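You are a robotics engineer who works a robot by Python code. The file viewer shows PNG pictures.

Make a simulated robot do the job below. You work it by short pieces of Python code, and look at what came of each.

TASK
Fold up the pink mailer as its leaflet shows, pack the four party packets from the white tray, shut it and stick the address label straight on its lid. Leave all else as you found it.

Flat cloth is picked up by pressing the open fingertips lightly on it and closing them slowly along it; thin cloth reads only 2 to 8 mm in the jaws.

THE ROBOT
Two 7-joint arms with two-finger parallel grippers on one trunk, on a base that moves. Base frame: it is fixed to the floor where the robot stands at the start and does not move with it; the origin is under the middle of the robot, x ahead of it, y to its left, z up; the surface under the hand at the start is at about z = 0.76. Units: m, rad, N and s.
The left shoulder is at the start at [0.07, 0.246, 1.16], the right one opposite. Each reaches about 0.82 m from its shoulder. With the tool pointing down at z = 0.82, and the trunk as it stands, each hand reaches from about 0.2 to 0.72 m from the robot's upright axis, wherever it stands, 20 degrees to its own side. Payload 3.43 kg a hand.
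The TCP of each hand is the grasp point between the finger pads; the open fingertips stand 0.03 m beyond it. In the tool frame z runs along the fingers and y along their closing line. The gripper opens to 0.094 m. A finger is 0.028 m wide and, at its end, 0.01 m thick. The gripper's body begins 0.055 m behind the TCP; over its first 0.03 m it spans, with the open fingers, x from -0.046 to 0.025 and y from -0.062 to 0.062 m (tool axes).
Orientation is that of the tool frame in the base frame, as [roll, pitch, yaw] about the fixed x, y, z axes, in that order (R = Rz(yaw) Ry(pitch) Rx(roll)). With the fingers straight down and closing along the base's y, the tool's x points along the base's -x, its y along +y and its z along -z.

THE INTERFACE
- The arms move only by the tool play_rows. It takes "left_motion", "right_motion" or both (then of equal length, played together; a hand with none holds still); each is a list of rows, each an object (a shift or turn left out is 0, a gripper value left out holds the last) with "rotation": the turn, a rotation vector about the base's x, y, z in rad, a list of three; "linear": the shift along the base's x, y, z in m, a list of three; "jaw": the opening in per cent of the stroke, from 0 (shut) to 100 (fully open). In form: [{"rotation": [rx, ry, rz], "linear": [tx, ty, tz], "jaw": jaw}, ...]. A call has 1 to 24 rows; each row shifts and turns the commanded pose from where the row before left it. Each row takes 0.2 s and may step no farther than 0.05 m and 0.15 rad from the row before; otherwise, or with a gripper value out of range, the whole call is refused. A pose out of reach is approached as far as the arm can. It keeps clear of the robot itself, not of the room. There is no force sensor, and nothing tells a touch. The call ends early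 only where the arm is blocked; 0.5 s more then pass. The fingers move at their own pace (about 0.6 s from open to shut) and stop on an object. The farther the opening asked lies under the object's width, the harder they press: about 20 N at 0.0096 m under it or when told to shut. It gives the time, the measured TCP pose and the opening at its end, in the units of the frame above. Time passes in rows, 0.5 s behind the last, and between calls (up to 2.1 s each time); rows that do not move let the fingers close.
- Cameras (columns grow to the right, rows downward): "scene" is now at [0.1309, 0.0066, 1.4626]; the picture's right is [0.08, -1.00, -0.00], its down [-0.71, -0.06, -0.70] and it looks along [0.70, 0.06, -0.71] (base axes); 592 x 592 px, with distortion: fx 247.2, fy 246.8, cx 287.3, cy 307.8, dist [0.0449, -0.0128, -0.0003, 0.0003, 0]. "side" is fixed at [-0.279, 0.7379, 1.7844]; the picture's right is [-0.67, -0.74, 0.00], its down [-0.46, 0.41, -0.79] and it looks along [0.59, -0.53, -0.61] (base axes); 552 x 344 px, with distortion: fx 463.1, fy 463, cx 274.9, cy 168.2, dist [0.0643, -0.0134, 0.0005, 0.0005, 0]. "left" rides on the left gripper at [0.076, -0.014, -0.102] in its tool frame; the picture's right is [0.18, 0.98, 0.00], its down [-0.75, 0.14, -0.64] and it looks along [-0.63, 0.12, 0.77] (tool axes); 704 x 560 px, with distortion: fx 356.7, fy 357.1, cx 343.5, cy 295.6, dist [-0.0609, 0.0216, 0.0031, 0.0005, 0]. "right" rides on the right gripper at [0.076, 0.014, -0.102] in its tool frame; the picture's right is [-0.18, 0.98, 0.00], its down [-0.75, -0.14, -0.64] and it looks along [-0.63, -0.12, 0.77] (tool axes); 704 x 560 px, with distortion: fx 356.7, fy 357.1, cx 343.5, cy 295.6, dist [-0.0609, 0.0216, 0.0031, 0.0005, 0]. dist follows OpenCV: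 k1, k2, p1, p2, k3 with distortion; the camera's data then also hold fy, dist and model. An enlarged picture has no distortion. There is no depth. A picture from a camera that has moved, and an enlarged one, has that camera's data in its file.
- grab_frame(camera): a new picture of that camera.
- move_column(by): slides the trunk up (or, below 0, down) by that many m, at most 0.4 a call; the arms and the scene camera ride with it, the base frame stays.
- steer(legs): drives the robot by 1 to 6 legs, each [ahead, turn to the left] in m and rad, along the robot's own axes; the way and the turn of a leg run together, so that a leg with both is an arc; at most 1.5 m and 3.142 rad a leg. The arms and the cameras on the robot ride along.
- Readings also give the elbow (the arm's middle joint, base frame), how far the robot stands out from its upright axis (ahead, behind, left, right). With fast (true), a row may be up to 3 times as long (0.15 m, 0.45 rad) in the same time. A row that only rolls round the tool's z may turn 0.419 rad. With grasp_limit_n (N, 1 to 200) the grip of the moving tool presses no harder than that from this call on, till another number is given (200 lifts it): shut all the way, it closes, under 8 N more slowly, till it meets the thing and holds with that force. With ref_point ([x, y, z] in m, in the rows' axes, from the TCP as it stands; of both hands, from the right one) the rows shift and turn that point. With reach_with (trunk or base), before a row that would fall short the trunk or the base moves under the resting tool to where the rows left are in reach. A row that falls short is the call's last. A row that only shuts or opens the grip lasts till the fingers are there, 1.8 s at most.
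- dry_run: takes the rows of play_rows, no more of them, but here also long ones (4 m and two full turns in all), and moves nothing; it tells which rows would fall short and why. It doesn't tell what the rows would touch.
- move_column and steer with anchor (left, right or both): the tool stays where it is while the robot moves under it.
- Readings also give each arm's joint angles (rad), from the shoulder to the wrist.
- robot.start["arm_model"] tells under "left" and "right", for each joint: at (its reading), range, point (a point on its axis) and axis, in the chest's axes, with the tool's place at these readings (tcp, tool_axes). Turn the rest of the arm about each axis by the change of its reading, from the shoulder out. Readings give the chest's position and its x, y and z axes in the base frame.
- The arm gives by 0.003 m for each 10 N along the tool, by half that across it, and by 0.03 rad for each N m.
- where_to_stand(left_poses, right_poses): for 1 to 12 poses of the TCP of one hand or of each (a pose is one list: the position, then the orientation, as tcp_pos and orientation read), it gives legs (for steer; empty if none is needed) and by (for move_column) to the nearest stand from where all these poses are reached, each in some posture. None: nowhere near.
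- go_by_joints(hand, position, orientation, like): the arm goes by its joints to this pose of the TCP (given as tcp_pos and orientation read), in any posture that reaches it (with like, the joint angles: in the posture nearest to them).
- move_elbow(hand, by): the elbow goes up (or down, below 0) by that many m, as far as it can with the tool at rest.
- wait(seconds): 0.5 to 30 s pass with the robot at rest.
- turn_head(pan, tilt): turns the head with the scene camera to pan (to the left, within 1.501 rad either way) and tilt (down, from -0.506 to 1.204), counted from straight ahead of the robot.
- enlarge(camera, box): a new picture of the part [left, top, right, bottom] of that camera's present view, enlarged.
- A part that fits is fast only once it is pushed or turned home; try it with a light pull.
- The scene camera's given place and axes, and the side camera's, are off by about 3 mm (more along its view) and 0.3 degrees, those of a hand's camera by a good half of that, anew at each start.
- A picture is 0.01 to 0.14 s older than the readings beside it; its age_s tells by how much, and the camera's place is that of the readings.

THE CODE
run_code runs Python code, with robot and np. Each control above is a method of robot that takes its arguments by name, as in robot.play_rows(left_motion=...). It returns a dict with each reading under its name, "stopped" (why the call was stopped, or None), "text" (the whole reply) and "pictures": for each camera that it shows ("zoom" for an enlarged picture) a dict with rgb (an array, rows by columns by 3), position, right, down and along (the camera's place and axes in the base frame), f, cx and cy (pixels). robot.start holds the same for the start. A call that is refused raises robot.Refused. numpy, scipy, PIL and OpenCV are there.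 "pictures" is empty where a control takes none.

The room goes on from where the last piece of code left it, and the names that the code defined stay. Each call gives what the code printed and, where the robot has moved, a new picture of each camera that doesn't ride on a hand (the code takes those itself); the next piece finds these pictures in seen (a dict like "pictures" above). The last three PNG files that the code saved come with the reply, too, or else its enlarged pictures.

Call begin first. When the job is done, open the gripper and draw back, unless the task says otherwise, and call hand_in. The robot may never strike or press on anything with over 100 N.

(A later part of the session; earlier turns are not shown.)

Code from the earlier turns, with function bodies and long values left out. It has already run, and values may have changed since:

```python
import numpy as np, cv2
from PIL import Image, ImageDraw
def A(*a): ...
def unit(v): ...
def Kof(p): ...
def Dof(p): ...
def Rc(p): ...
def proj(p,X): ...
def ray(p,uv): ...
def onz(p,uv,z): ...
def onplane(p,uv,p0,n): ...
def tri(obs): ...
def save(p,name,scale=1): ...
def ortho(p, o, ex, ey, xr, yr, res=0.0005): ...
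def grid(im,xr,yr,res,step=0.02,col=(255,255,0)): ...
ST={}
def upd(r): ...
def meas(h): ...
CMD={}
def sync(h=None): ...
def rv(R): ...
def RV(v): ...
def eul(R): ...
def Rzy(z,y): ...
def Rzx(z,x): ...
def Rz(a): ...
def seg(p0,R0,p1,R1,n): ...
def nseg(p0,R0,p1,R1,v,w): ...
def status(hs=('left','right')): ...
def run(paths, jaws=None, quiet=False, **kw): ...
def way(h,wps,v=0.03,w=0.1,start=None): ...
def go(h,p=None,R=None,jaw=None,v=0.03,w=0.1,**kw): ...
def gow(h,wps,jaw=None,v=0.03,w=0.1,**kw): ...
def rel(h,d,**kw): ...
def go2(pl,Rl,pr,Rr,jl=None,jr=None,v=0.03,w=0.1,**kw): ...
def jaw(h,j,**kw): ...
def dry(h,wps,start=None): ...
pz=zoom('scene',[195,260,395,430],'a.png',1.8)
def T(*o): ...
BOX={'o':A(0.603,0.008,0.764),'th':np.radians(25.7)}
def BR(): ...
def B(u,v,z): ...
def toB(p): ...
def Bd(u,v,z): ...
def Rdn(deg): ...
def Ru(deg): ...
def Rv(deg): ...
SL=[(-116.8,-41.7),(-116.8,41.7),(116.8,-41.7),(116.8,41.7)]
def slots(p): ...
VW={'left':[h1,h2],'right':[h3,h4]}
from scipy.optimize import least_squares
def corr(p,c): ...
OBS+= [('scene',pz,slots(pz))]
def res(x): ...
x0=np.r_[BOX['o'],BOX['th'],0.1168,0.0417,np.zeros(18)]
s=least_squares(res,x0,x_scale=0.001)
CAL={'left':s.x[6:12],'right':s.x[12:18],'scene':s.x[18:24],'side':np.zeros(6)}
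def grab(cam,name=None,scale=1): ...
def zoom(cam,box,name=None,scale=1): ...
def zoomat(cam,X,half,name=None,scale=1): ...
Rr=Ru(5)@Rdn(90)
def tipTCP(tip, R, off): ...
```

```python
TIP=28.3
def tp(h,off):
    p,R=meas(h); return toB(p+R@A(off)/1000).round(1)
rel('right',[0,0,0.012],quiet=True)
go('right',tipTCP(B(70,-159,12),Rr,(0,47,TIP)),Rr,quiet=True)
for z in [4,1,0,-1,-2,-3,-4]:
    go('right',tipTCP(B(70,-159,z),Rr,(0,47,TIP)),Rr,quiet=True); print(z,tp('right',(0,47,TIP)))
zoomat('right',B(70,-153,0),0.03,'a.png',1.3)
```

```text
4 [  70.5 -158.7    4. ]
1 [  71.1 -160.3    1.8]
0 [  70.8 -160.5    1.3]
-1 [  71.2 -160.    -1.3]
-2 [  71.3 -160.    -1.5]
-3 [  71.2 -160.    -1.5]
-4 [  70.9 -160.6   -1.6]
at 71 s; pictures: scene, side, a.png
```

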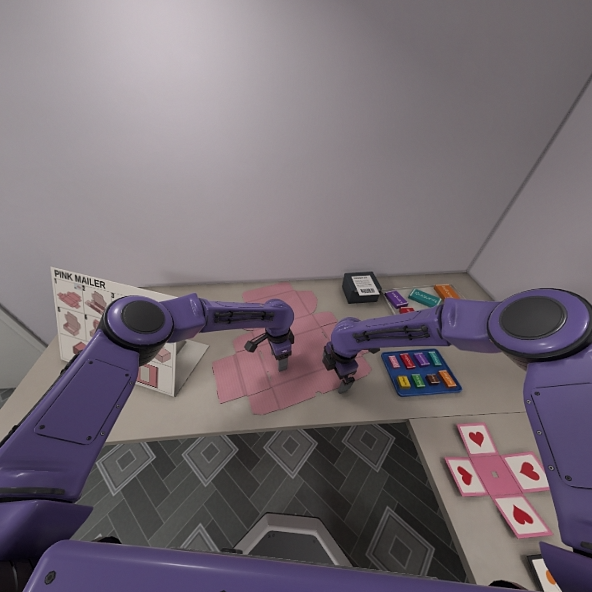

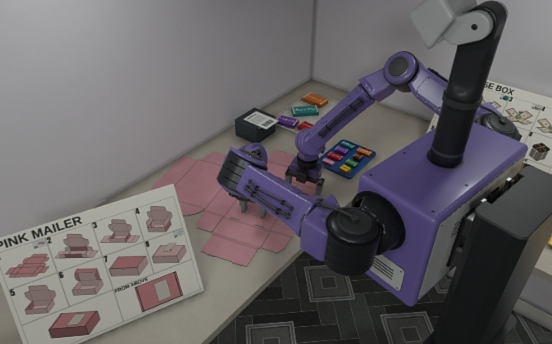

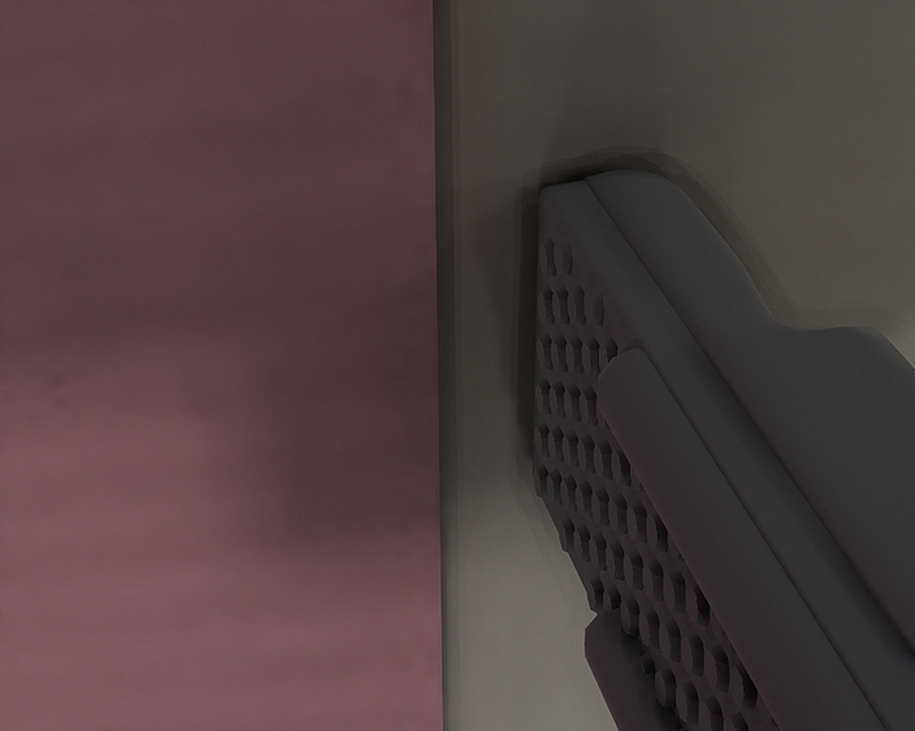

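```python
go('left',B(-70,-1,25.5),quiet=True)
def FP(v,z,u=70): return (tipTCP(B(u,v,z),Rr,(0,47,TIP)),Rr)
gow('right',[FP(-159,-1.8),FP(-150,-1.8)],v=0.002,quiet=True); print(tp('right',(0,47,TIP)),tp('left',(0,0,TIP)))
zoomat('right',B(70,-153,0),0.03,'a.png',1.0)
path=[FP(-79.5-70.5*np.cos(a),-1.8+71*np.sin(a)) for a in np.radians([1,2,3.5,5,7,10,13,16,19,22,25])]
run({'right':path},quiet=True); print(tp('right',(0,47,TIP)),tp('left',(0,0,TIP)))
grab('right','b.png',1.3)
zoomat('scene',B(0,-50,0),0.25,'c.png',1.5)
```

```text
[  72.9 -153.    -1.5] [-70.1  -2.2   0.1]
[  71.2 -144.7   28.9] [-69.9  -2.1  -0. ]
at 76 s; pictures: scene, side, a.png, b.png, c.png
```

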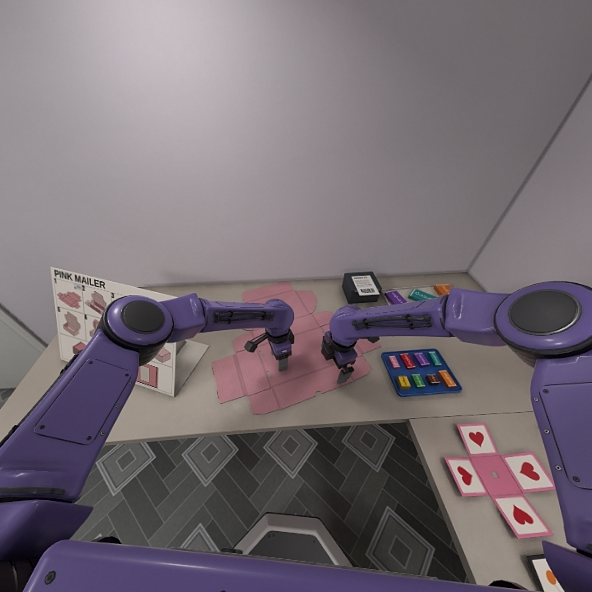

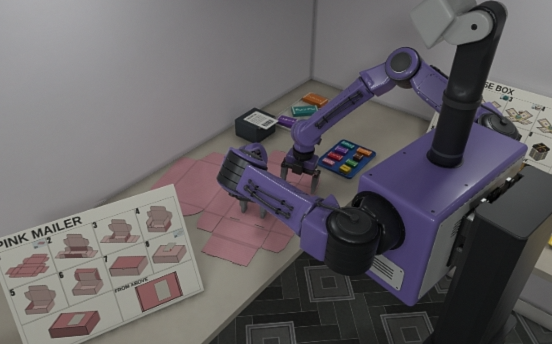

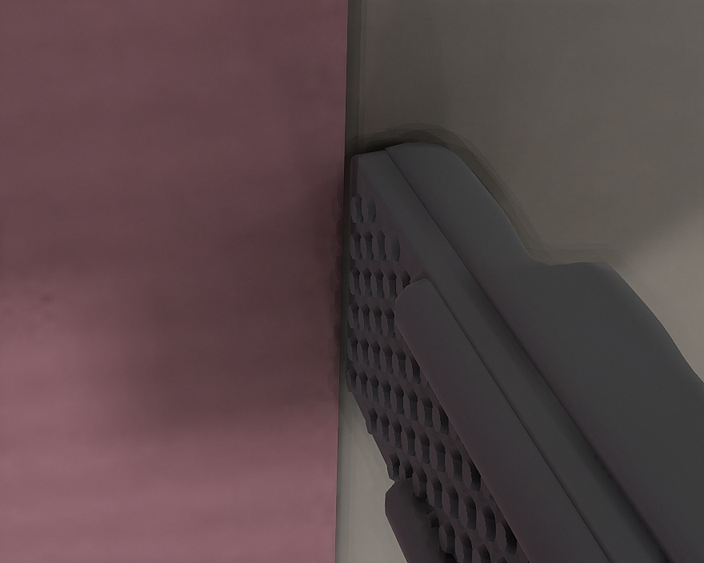

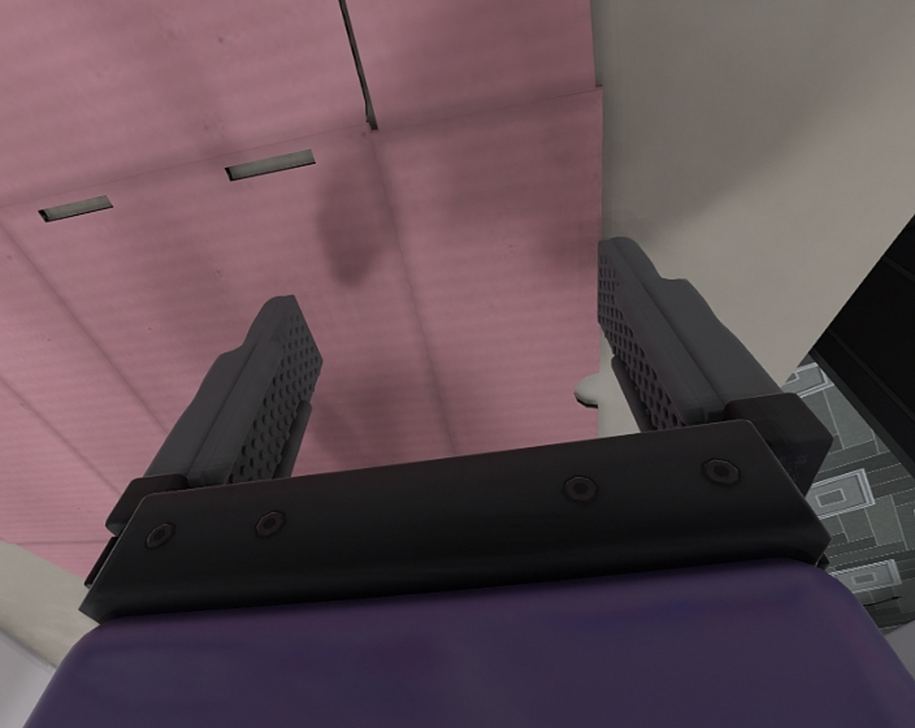

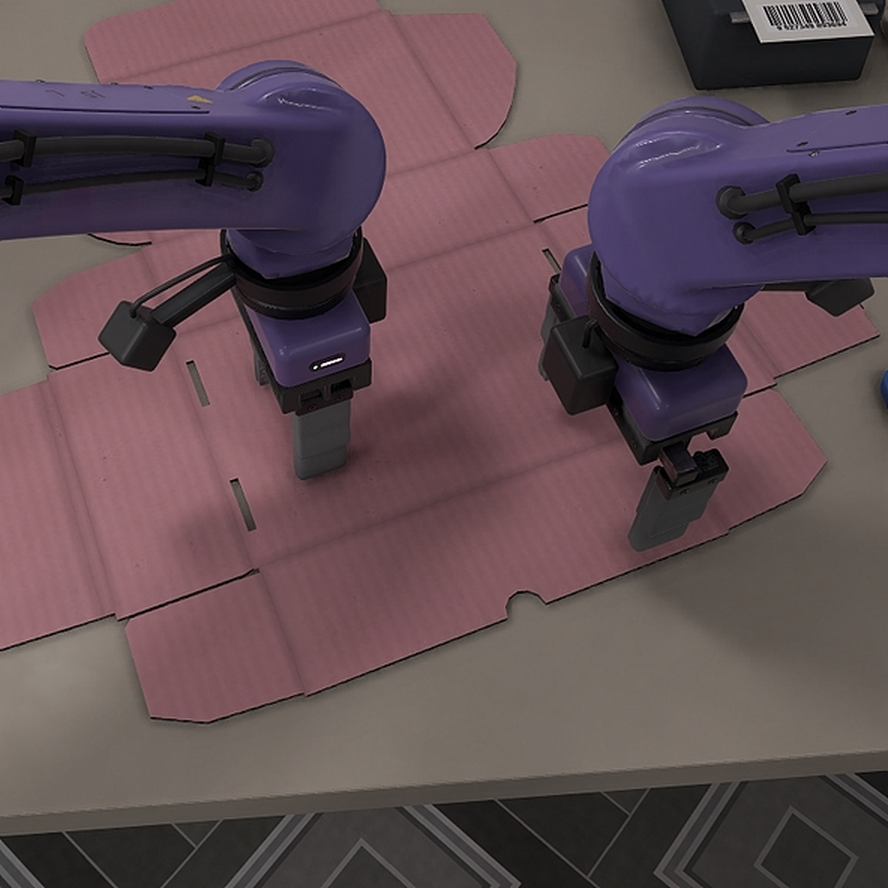

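```python
gow('right',[FP(-158,25),FP(-158,2)],v=0.01,quiet=True)
gow('right',[FP(-158,-2.3),FP(-150,-2.3)],v=0.002,quiet=True); print(tp('right',(0,47,TIP)),tp('left',(0,0,TIP)))
ims=[]
def snap():
    ims.append(zoom('right',[425,150,525,250])['rgb']); print(toB(CMD['right'][0]+CMD['right'][1]@A(0,47,TIP)/1000).round(1),tp('right',(0,47,TIP)),tp('left',(0,0,TIP)),ST['right_opening'])
snap()
for v,z in [(-148,-2.3),(-147.5,-0.5),(-147.5,1),(-147.5,3),(-147.5,6)]:
    gow('right',[FP(v,z)],v=0.001,quiet=True); snap()
def tile(ims,n,name,w=400):
    L=[np.array(Image.fromarray(i).resize((w,int(w*ims[0].shape[0]/ims[0].shape[1])),Image.LANCZOS)) for i in ims]
    while len(L)%n: L.append(L[0]*0)
    save(np.vstack([np.hstack(L[i:i+n]) for i in range(0,len(L),n)]),name)
tile(ims,3,'a.png')
```

```text
[  72.3 -152.9   -0.9] [-69.9  -2.1   0.1]
[  70.  -150.    -2.3] [  72.3 -152.9   -0.9] [-69.9  -2.1   0.1] 0.0938
[  70.  -148.    -2.3] [  72.  -152.    -1.2] [-70.   -2.1   0.1] 0.0938
[  70.  -147.5   -0.5] [  72.  -152.    -1.3] [-70.   -2.1   0.1] 0.0938
[  70.  -147.5    1. ] [  70.9 -148.4   -0.3] [-70.   -1.9   0.1] 0.0938
[  70.  -147.5    3. ] [  70.1 -148.7    2.5] [-70.   -1.9  -0. ] 0.0938
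[  70.  -147.5    6. ] [  72.1 -149.2    5.3] [-70.   -1.9  -0. ] 0.0938
at 82 s; pictures: scene, side, a.png
```

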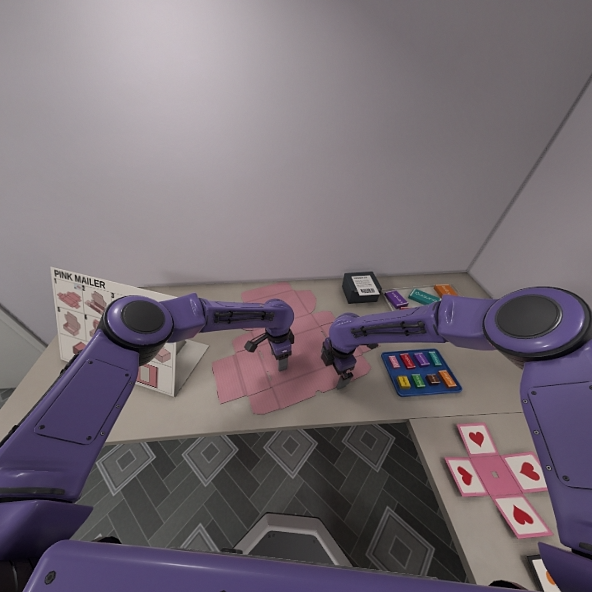

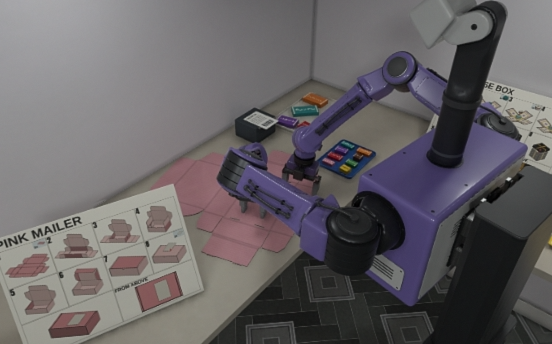

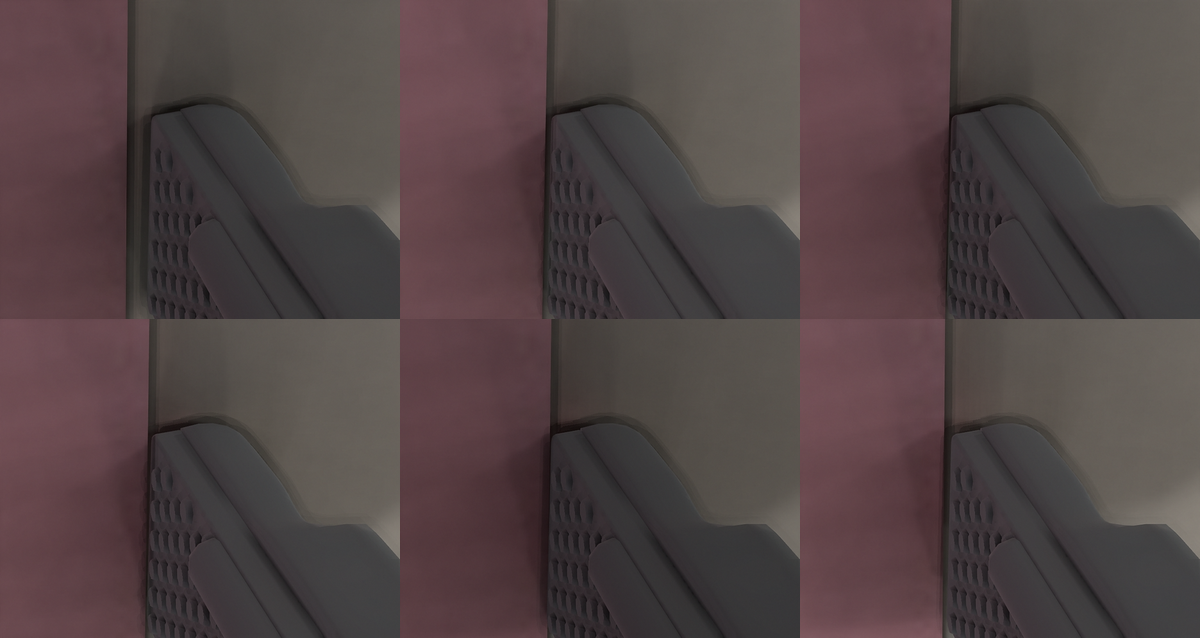

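```python
def slotoff(cam):
    p=grab(cam); s=slots(p)
    return {i:(toB(onz(p,uv,BOX['o'][2])[0])[:2]-SL[i]).round(1) for i,uv in s.items()}
print(slotoff('right'),slotoff('left'))
p=zoomat('scene',B(0,-50,0),0.22,'c.png',1.5)
print({i:(toB(onz(p,uv,BOX['o'][2])[0])[:2]-SL[i]).round(1) for i,uv in slots(p).items()})
grab('right','a.png',1.3)
zoomat('side',B(-140,-120,0),0.06,'b.png',1.5)
```

```text
{2: array([0.1, 4.2])} {0: array([1.4, 0.9]), 1: array([0.3, 1.5])}
{0: array([-0.1,  0.1]), 1: array([-1.3,  1.1])}
at 82 s; pictures: c.png, a.png, b.png
```

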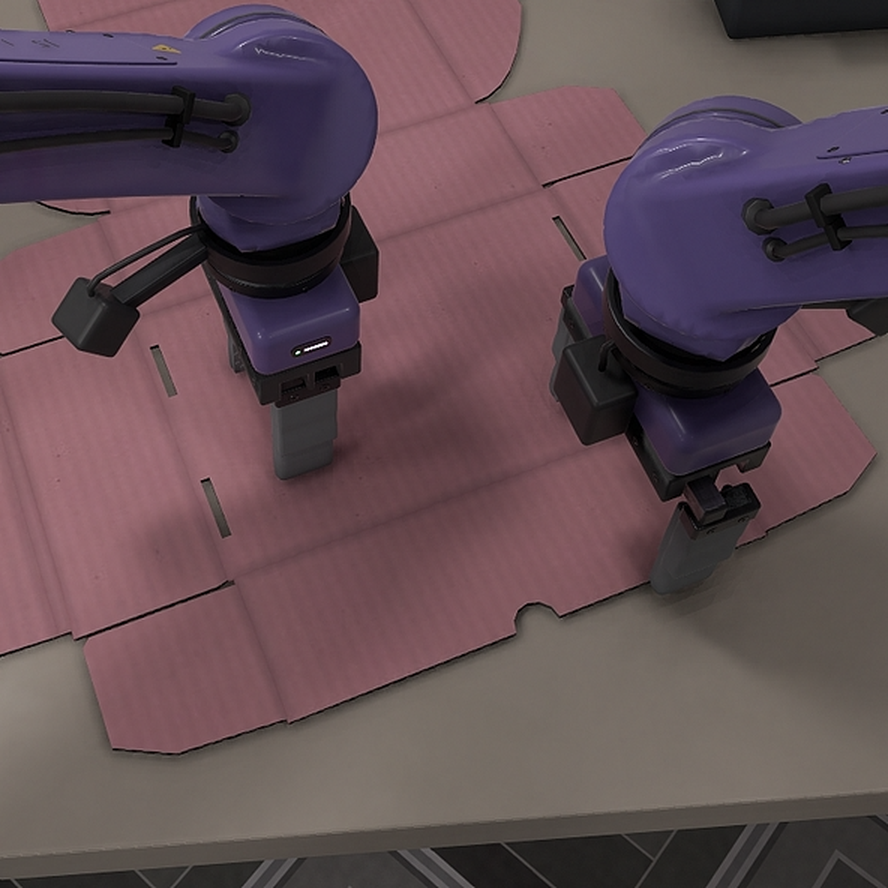

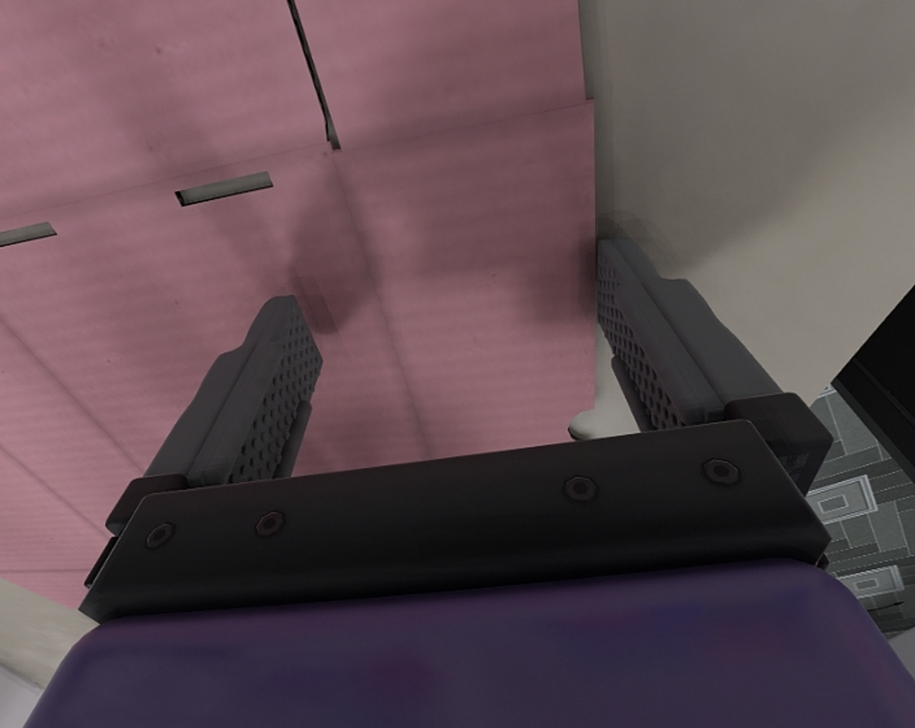

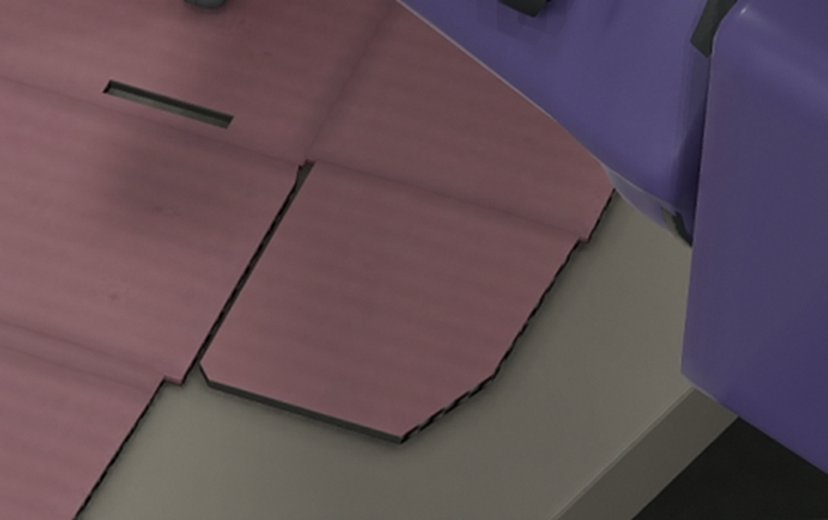

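```python
go('left',B(-70,-1,24),quiet=True)
ims=[]
for angs in [[7,9,11],[13,15,17,19],[21,23,25,27],[30,33,36]]:
    path=[FP(-76.5-70.0*np.cos(a),-1.8+71*np.sin(a)) for a in np.radians(angs)]
    run({'right':path},quiet=True); snap()
tile(ims,2,'a.png')
print(slotoff('right'),slotoff('left'))
grab('right','b.png',1.3)
p=zoomat('scene',B(0,-50,0),0.22,'c.png',1.5)
```

```text
[  70.  -145.2   11.7] [  71.2 -147.5   11.9] [-70.   -1.9  -0. ] 0.0938
[  70.  -142.7   21.3] [  71.1 -145.    21.1] [-70.   -1.9  -0. ] 0.0938
[  70.  -138.9   30.4] [  70.9 -140.5   31.1] [-70.   -1.9  -0. ] 0.0938
[  70.  -133.1   39.9] [  69.9 -135.7   40.3] [-70.   -1.9  -0. ] 0.0938
{2: array([0.5, 4. ]), 3: array([-0.6,  4.5])} {0: array([1.5, 0.8]), 1: array([0.3, 1.3])}
at 88 s; pictures: scene, side, a.png, b.png, c.png
```

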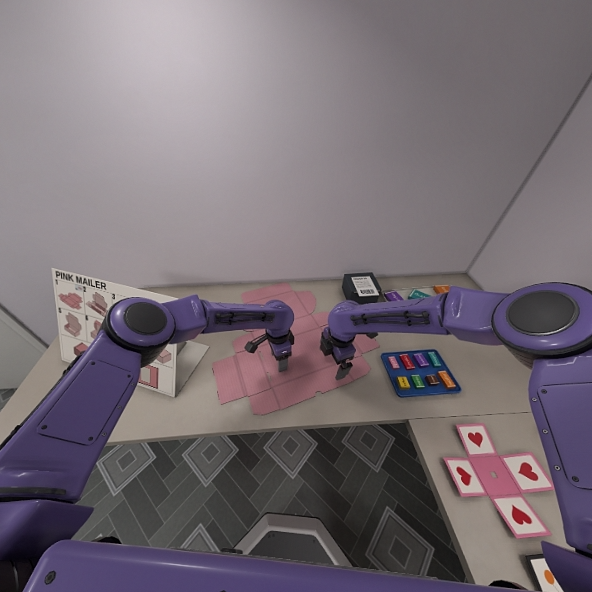

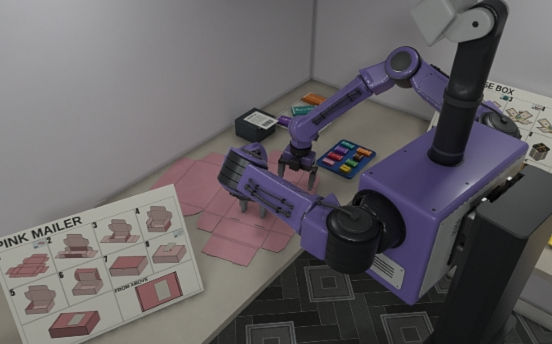

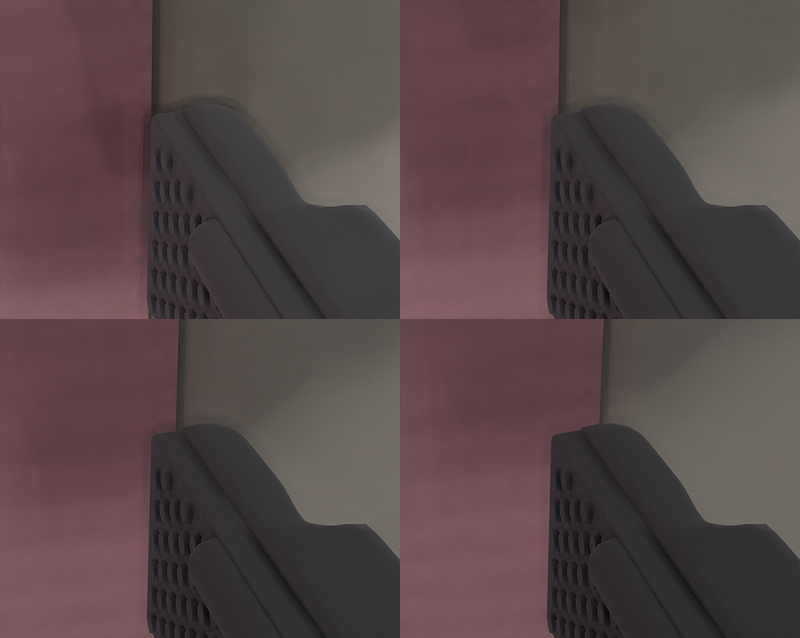

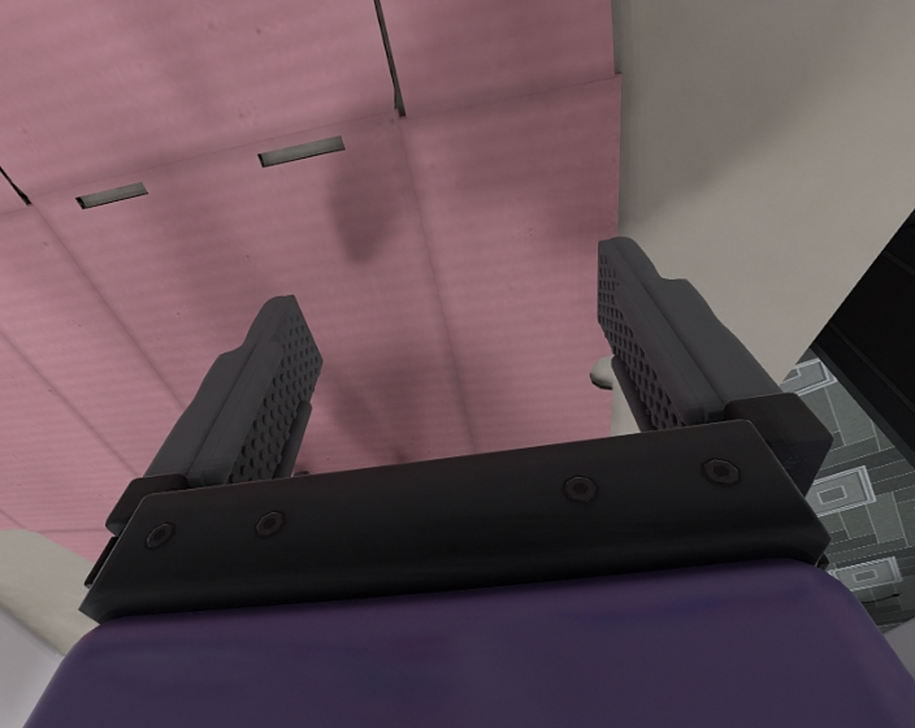

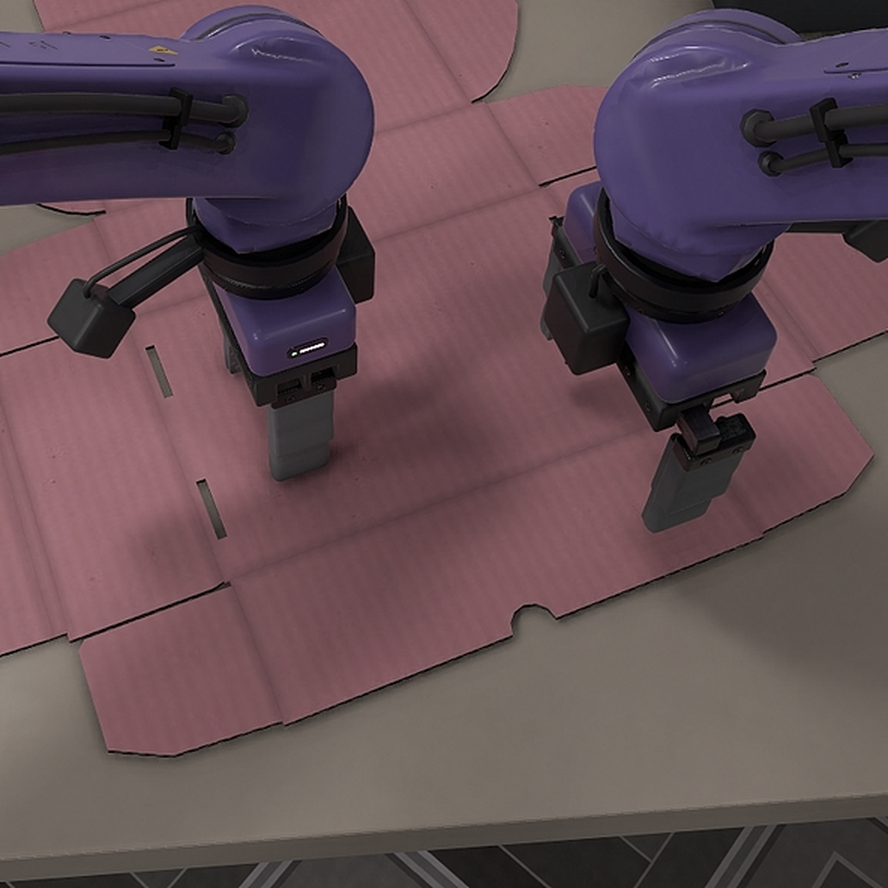

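```python
def fitbox(pics,setit=True):
    P=[];Q=[]
    for p in pics:
        for i,uv in slots(p).items(): P.append(SL[i]); Q.append(onz(p,uv,BOX['o'][2])[0][:2])
    P=np.array(P)/1000;Q=np.array(Q)
    def f(x):
        t=x[2]; M=np.array([[np.sin(t),np.cos(t)],[-np.cos(t),np.sin(t)]]); return (x[:2]+P@M.T-Q).ravel()*1000
    s=least_squares(f,[*BOX['o'][:2],BOX['th']],x_scale=0.001)
    print('n',len(P),'box',s.x[:2],np.degrees(s.x[2]).round(2),'res',s.fun.round(1))
    if setit: BOX['o'][:2]=s.x[:2]; BOX['th']=s.x[2]
fitbox([grab('left'),grab('right')])
rel('left',[0,0,0.012],quiet=True); go('left',B(-65,0,40),Rdn(-90),jaw=100,quiet=True)
go('left',B(-65,0,24),v=0.004,quiet=True)
Rr=Ru(4)@Rdn(90)
def FP(v,z,u=60): return (tipTCP(B(u,v,z),Rr,(0,47,TIP)),Rr)
gow('right',[FP(-157,35),FP(-157,2)],v=0.01,quiet=True)
gow('right',[FP(-157,-2.3),FP(-148,-2.0)],v=0.002,quiet=True)
ims=[]
cs=proj(grab('side'),B(-160,-130,0))[0]
def snap():
    ims.append(zoom('side',[cs[0]-35,cs[1]-30,cs[0]+35,cs[1]+20])['rgb']); print(toB(CMD['right'][0]+CMD['right'][1]@A(0,47,TIP)/1000).round(1),tp('right',(0,47,TIP)),tp('left',(0,0,TIP)),slotoff('right'))
snap()
for v,z in [(-146,-1.8),(-145.5,0),(-145,2),(-144.5,5),(-144,9)]:
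    gow('right',[FP(v,z)],v=0.002,quiet=True); snap()
tile(ims,3,'a.png')
grab('right','b.png',1.3)
```

```text
n 4 box [0.6065 0.01  ] 26.44 res [ 0.   0.5 -0.4  0.3  0.4 -0.3 -0.  -0.5]
[  60. -148.   -2.] [  61.7 -152.9   -1.3] [-66.1   1.2  -0.4] {2: array([-1.2,  1.5])}
[  60.  -146.    -1.8] [  63.  -151.2   -1.9] [-66.1   1.2  -0.4] {2: array([-1.1,  2.5])}
[  60.  -145.5    0. ] [  62.2 -149.4   -0.4] [-66.2   1.4  -0.5] {2: array([-1.8,  3.6])}
[  60. -145.    2.] [  63.2 -150.2    1.1] [-66.2   1.5  -0.4] {2: array([-2.4,  3.7])}
[  60.  -144.5    5. ] [  64.1 -149.     3.9] [-65.7   0.5   0.5] {2: array([-0.8,  4. ])}
[  60. -144.    9.] [  60.4 -146.     9.7] [-65.6   0.5   0.5] {2: array([-1.2,  6. ])}
at 98 s; pictures: scene, side, a.png, b.png
```

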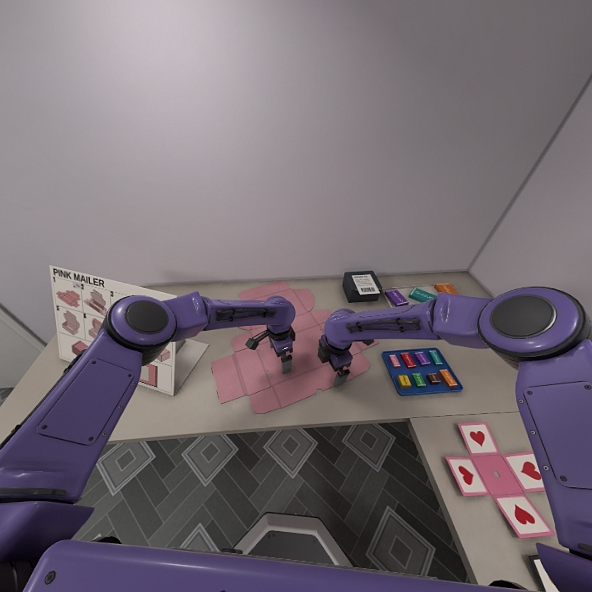

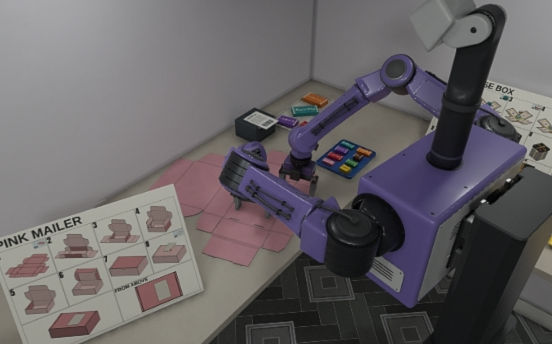

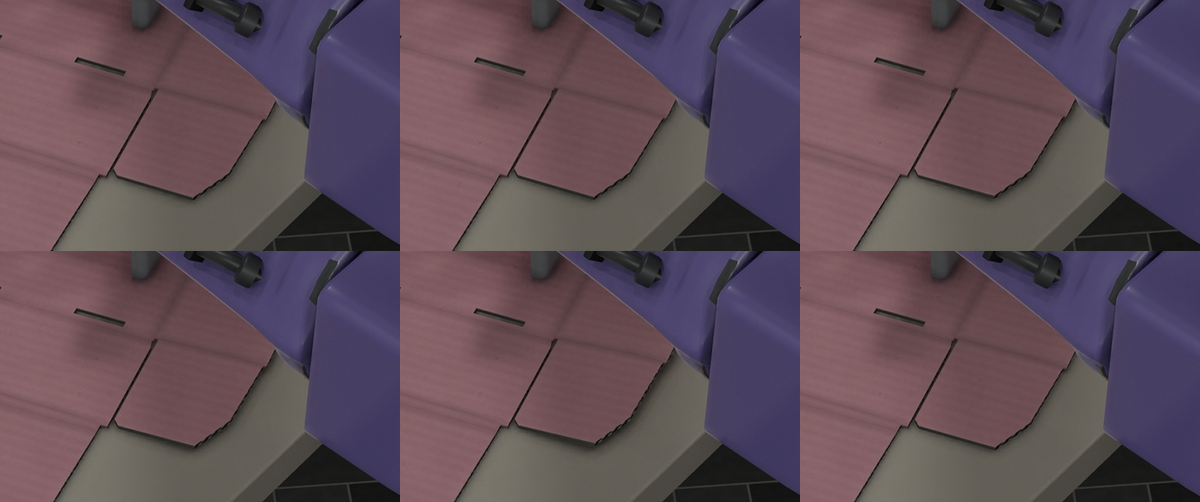

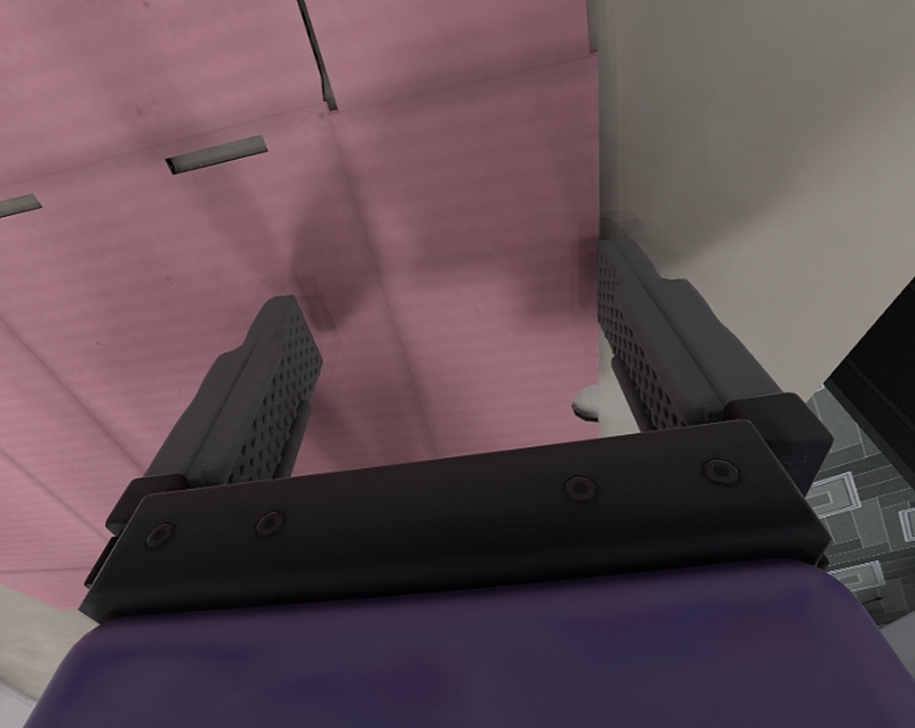

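```python
rel('right',[0,0,0.06],quiet=True)
go('right',[0.42,-0.25,0.98],Rdn(45),quiet=True)
src3=r'''
def mir(P): return [(-u,v) for u,v in P]
earF=[(120.5,-82.5),(191,-82.5),(195,-86),(195,-134),(169,-147),(120.5,-150.5)]
earB=[(120.5,82.5),(191,82.5),(195,86),(195,133),(169,146),(120.5,149.5)]
wing=[(112.5,154),(126,157),(140,167),(155,184),(176,218),(176,277),(112.5,298)]
outer=[(123.5,-81),(197,-81),(197,81),(123.5,81)]
spine=[(197,-77),(203.5,-77),(203.5,77),(197,77)]
inner=[(203.5,-77),(274,-73.5),(274,-58),(277.5,-56),(277.5,-28),(274,-26),(274,26),(277.5,28),(277.5,56),(274,58),(274,73.5),(203.5,77)]
PAN={'base':(None,None,None,[(-123.5,-79.5),(123.5,-79.5),(123.5,79.5),(-123.5,79.5)]),
'front':('base',(0,-79.5),(-1,0),[(-120.5,-79.5),(120.5,-79.5),(120.5,-152.5),(11,-152.5),(8,-144.5),(0,-141.5),(-8,-144.5),(-11,-152.5),(-120.5,-152.5)]),
'back':('base',(0,79.5),(1,0),[(-120.5,79.5),(120.5,79.5),(120.5,151.5),(-120.5,151.5)]),
'lid':('back',(0,151.5),(1,0),[(-112.5,151.5),(112.5,151.5),(112.5,305),(-112.5,305)]),
'tuck':('lid',(0,305),(1,0),[(-107.5,305),(107.5,305),(107.5,352),(102,366),(88,372),(-88,372),(-102,366),(-107.5,352)])}
for s_,k in((1,'R'),(-1,'L')):
    f=(lambda P:P) if s_>0 else mir
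    PAN['eF'+k]=('front',(s_*120.5,0),(0,-s_),f(earF)); PAN['eB'+k]=('back',(s_*120.5,0),(0,-s_),f(earB))
    PAN['w'+k]=('lid',(s_*112.5,0),(0,-s_),f(wing)); PAN['o'+k]=('base',(s_*123.5,0),(0,-s_),f(outer))
    PAN['s'+k]=('o'+k,(s_*197,0),(0,-s_),f(spine)); PAN['i'+k]=('s'+k,(s_*203.5,0),(0,-s_),f(inner))
ANG={k:0. for k in PAN}
def pT(k,ang):
    par,h,ax,_=PAN[k]
    if par is None: return np.eye(3),np.zeros(3)
    R0,t0=pT(par,ang); R=RV(A(ax[0],ax[1],0)*np.radians(ang.get(k,0))); h=A(h[0],h[1],-0.9)
    return R0@R,R0@(h-R@h)+t0
def ppt(k,u,v,z=0,ang=None):
    R,t=pT(k,ANG if ang is None else {**ANG,**ang}); return R@A(u,v,z)+t
def ppoly(k,ang=None): return np.array([B(*ppt(k,u,v,0,ang)) for u,v in PAN[k][3]])
def overlay(p,name=None,scale=1.5,ang=None,keys=None):
    I=Image.fromarray(p['rgb']).resize((int(p['rgb'].shape[1]*scale),int(p['rgb'].shape[0]*scale)),Image.LANCZOS); d=ImageDraw.Draw(I,'RGBA')
    for k in keys or PAN:
        P=ppoly(k,ang); P=np.vstack([P,P[:1]])
        for a,b in zip(P[:-1],P[1:]):
            S=a+(b-a)*np.linspace(0,1,8)[:,None]; C=(S-p['position'])@Rc(p).T
            if C[:,2].min()<0.02 or (np.abs(C[:,:2]).max(1)/C[:,2]).max()>1.5: continue
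            d.line([tuple((q+0.5)*scale-0.5) for q in proj(p,S)],fill=(0,255,120,170),width=1)
    if name: I.save(name)
    return np.array(I)
'''
open('lib3.py','w').write(src3); exec(src3)
p=zoomat('scene',B(0,50,0),0.36); fitbox([grab('left'),p]); overlay(p,'a.png',1.8)
def ptseg(P,a,b):
    t=np.clip((P-a)@(b-a)/((b-a)@(b-a)),0,1); return np.linalg.norm(P-a-t[:,None]*(b-a),axis=1).min()
def outline():
    L=[]
    for k in PAN:
        P=ppoly(k)[:,:2]
        for a,b in zip(P,np.roll(P,-1,0)): L+=list(a+(b-a)*np.linspace(0,1,20)[:,None])
    return np.array(L)
OB={'tray':(A(0.635,-0.263),A(0.488,-0.288)),'leaf':(A(0.612,0.316),A(0.432,0.362)),'disp':(A(0.862,-0.178),A(1.0,-0.158)),'wall':(A(0.918,0.6),A(1.015,-0.1))}
o0=BOX['o'].copy(); t0=BOX['th']; o1=A(0.495,0.03,o0[2]); t1=np.radians(8.4)
for f in np.linspace(0,1,9):
    BOX['o']=o0+(o1-o0)*f; BOX['th']=t0+(t1-t0)*f; P=outline(); print(round(f,2),{k:round(ptseg(P,*v)*1000) for k,v in OB.items()})
BOX['o']=o0.copy(); BOX['th']=t0
```

```text
n 6 box [0.6077 0.0125] 27.55 res [ 0.2  0.8 -0.6  0.4  0.6 -0.2 -0.4 -0.7  0.3 -0.1 -0.1 -0.3]
0.0 {'tray': 29, 'leaf': 42, 'disp': 65, 'wall': 8}
0.12 {'tray': 7, 'leaf': 38, 'disp': 89, 'wall': 20}
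0.25 {'tray': 2, 'leaf': 35, 'disp': 107, 'wall': 33}
0.38 {'tray': 7, 'leaf': 32, 'disp': 112, 'wall': 47}
0.5 {'tray': 12, 'leaf': 30, 'disp': 109, 'wall': 61}
0.62 {'tray': 17, 'leaf': 28, 'disp': 105, 'wall': 76}
0.75 {'tray': 23, 'leaf': 26, 'disp': 100, 'wall': 91}
0.88 {'tray': 29, 'leaf': 25, 'disp': 97, 'wall': 108}
1.0 {'tray': 34, 'leaf': 25, 'disp': 100, 'wall': 124}
at 102 s; pictures: scene, side, a.png
```

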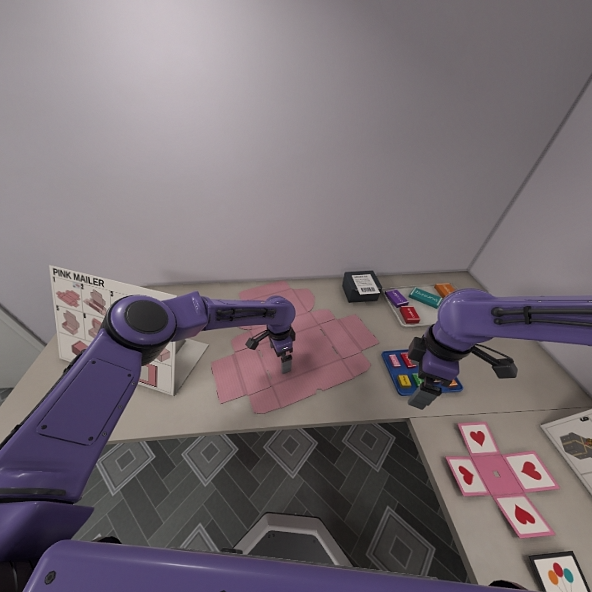

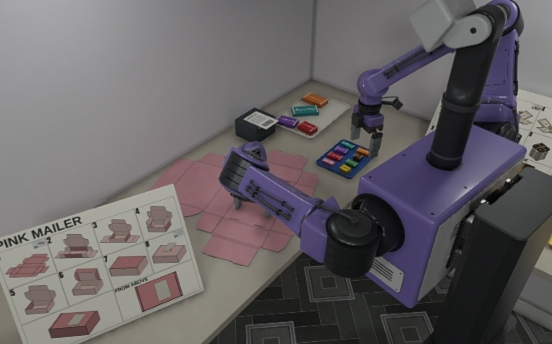

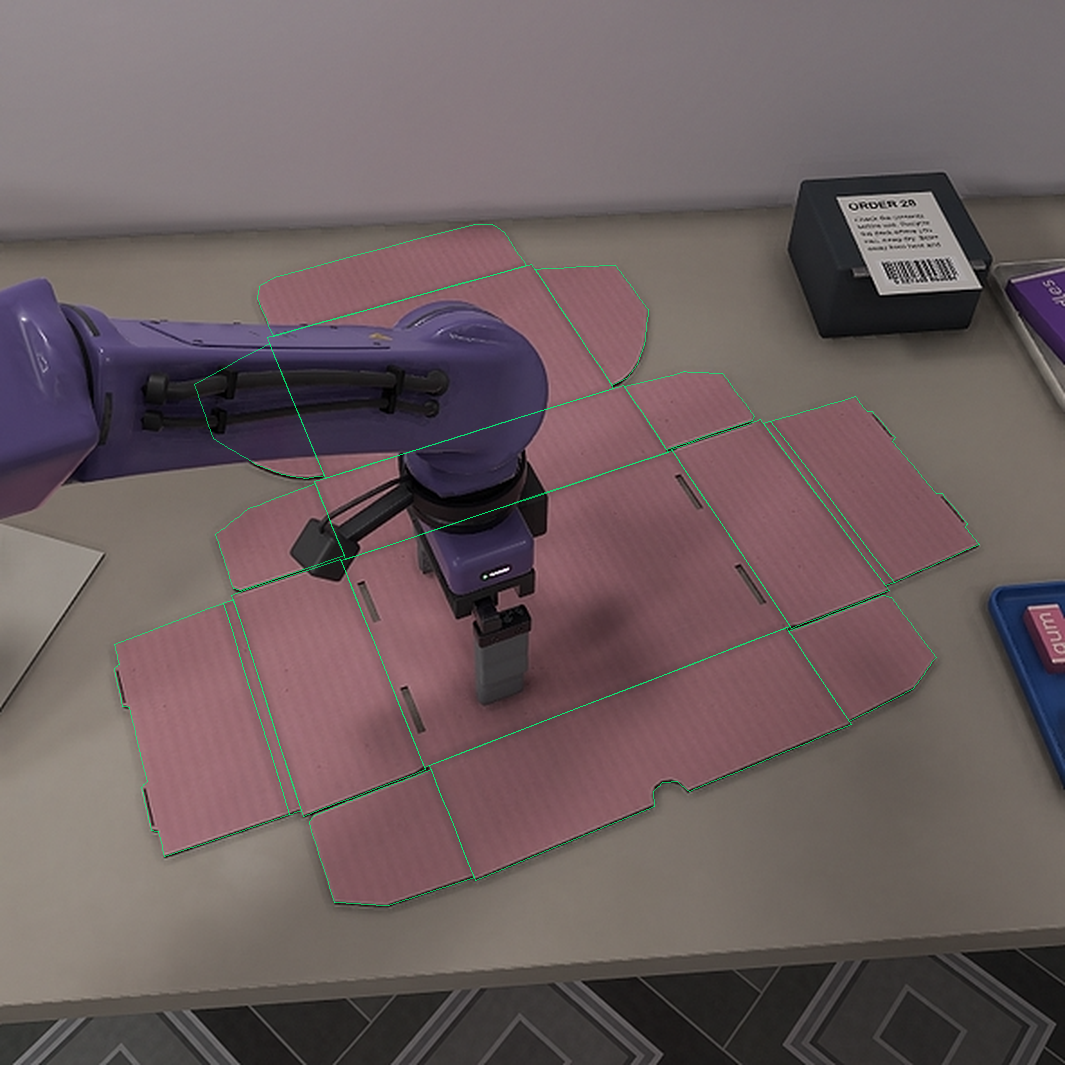

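```python
def dragbox(h,poses,v=0.008,w=0.03):
    p,R=CMD[h]; o0=BOX['o'].copy(); t0=BOX['th']; wps=[]
    for x,y,t in poses:
        Q=Rz(np.radians(t)-t0); wps.append((A(x,y,o0[2])+Q@(p-o0),Q@R))
    ok=gow(h,wps,v=v,w=w)
    BOX['o']=A(x,y,o0[2]); BOX['th']=np.radians(t); return ok
go('left',CMD['left'][0]+A(0,0,0.001),quiet=True)
dragbox('left',[(0.595,0.028,26),(0.55,0.033,18)])
p=zoomat('scene',B(0,50,0),0.36); fitbox([grab('left'),p]); overlay(p,'a.png',1.8)
P=outline(); print({k:round(ptseg(P,*v)*1000) for k,v in OB.items()})
```

```text
left pos [0.5289 0.0923 0.7927] err mm [-0.6 -0.7  3.9] rot err [-0.007 -0.002  0.007] open 0.0936 q [1.735, 0.267, 0.819, 1.414, -0.955, -1.065, -0.01] elb [0.3539, 0.2997, 1.1815]
Traceback (most recent call last):
  File "code22", line 10, in <module>
    p=zoomat('scene',B(0,50,0),0.36); fitbox([grab('left'),p]); overlay(p,'a.png',1.8)
                                      ~~~~~~^^^^^^^^^^^^^^^^^^
  File "code20", line 9, in fitbox
    s=least_squares(f,[*BOX['o'][:2],BOX['th']],x_scale=0.001)
  File "code20", line 8, in f
    t=x[2]; M=np.array([[np.sin(t),np.cos(t)],[-np.cos(t),np.sin(t)]]); return (x[:2]+P@M.T-Q).ravel()*1000
                                                                                      ~^~~~
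ValueError: matmul: Input operand 1 has a mismatch in its core dimension 0, with gufunc signature (n?,k),(k,m?)->(n?,m?) (size 2 is different from 0)
at 104 s; pictures: scene, side, 181_zoom.png
```

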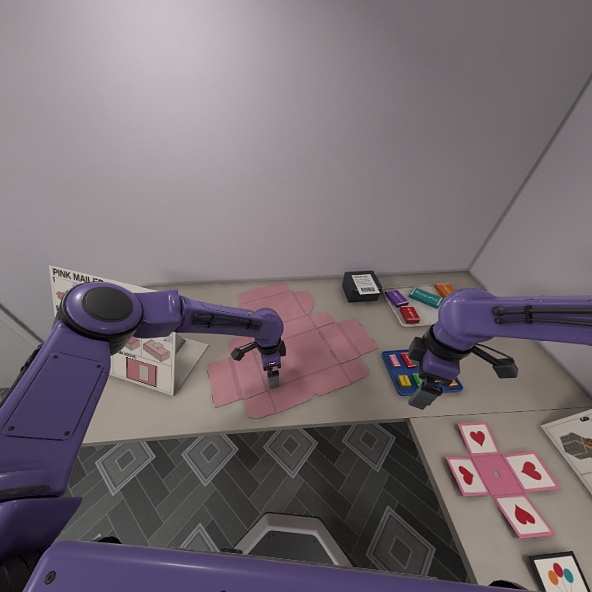

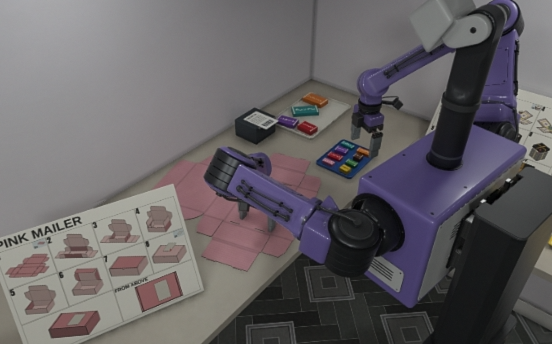

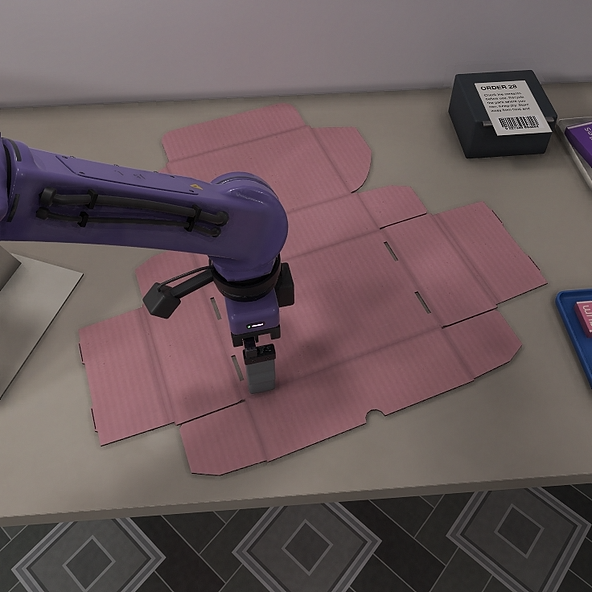

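```python
def fitpts(p,pairs,scale=1,setit=True):
    # pairs: ((u,v,z) in the box, pixel)
    P=np.array([a for a,b in pairs],float)/1000; Q=np.array([onz(p,A(b)/scale,BOX['o'][2]+a[2]/1000)[0][:2] for a,b in pairs])
    def f(x):
        t=x[2]; M=np.array([[np.sin(t),np.cos(t)],[-np.cos(t),np.sin(t)]]); return (x[:2]+P[:,:2]@M.T-Q).ravel()*1000
    s=least_squares(f,[*BOX['o'][:2],BOX['th']],x_scale=0.001)
    print('box',s.x[:2],np.degrees(s.x[2]).round(2),'res',s.fun.round(1))
    if setit: BOX['o'][:2]=s.x[:2]; BOX['th']=s.x[2]
fitpts(p,[((*SL[0],0),(237,368)),((*SL[1],0),(215,308)),((*SL[2],0),(422,301)),((*SL[3],0),(391,251))])
fitbox([p,grab('left')]); overlay(p,'a.png',1.8); print(tp('left',(0,0,TIP)))
```

```text
box [0.5917 0.0207] 26.49 res [ 0.7 -0.2 -0.3 -0.6 -0.9 -0.1  0.5  0.9]
n 6 box [0.5919 0.0209] 26.29 res [ 0.9  0.4  0.2 -0.2  0.2  0.3 -0.2 -0.1 -0.   0.1 -1.  -0.4]
[-91.8 -24.9   0.6]
at 104 s; pictures: a.png
```

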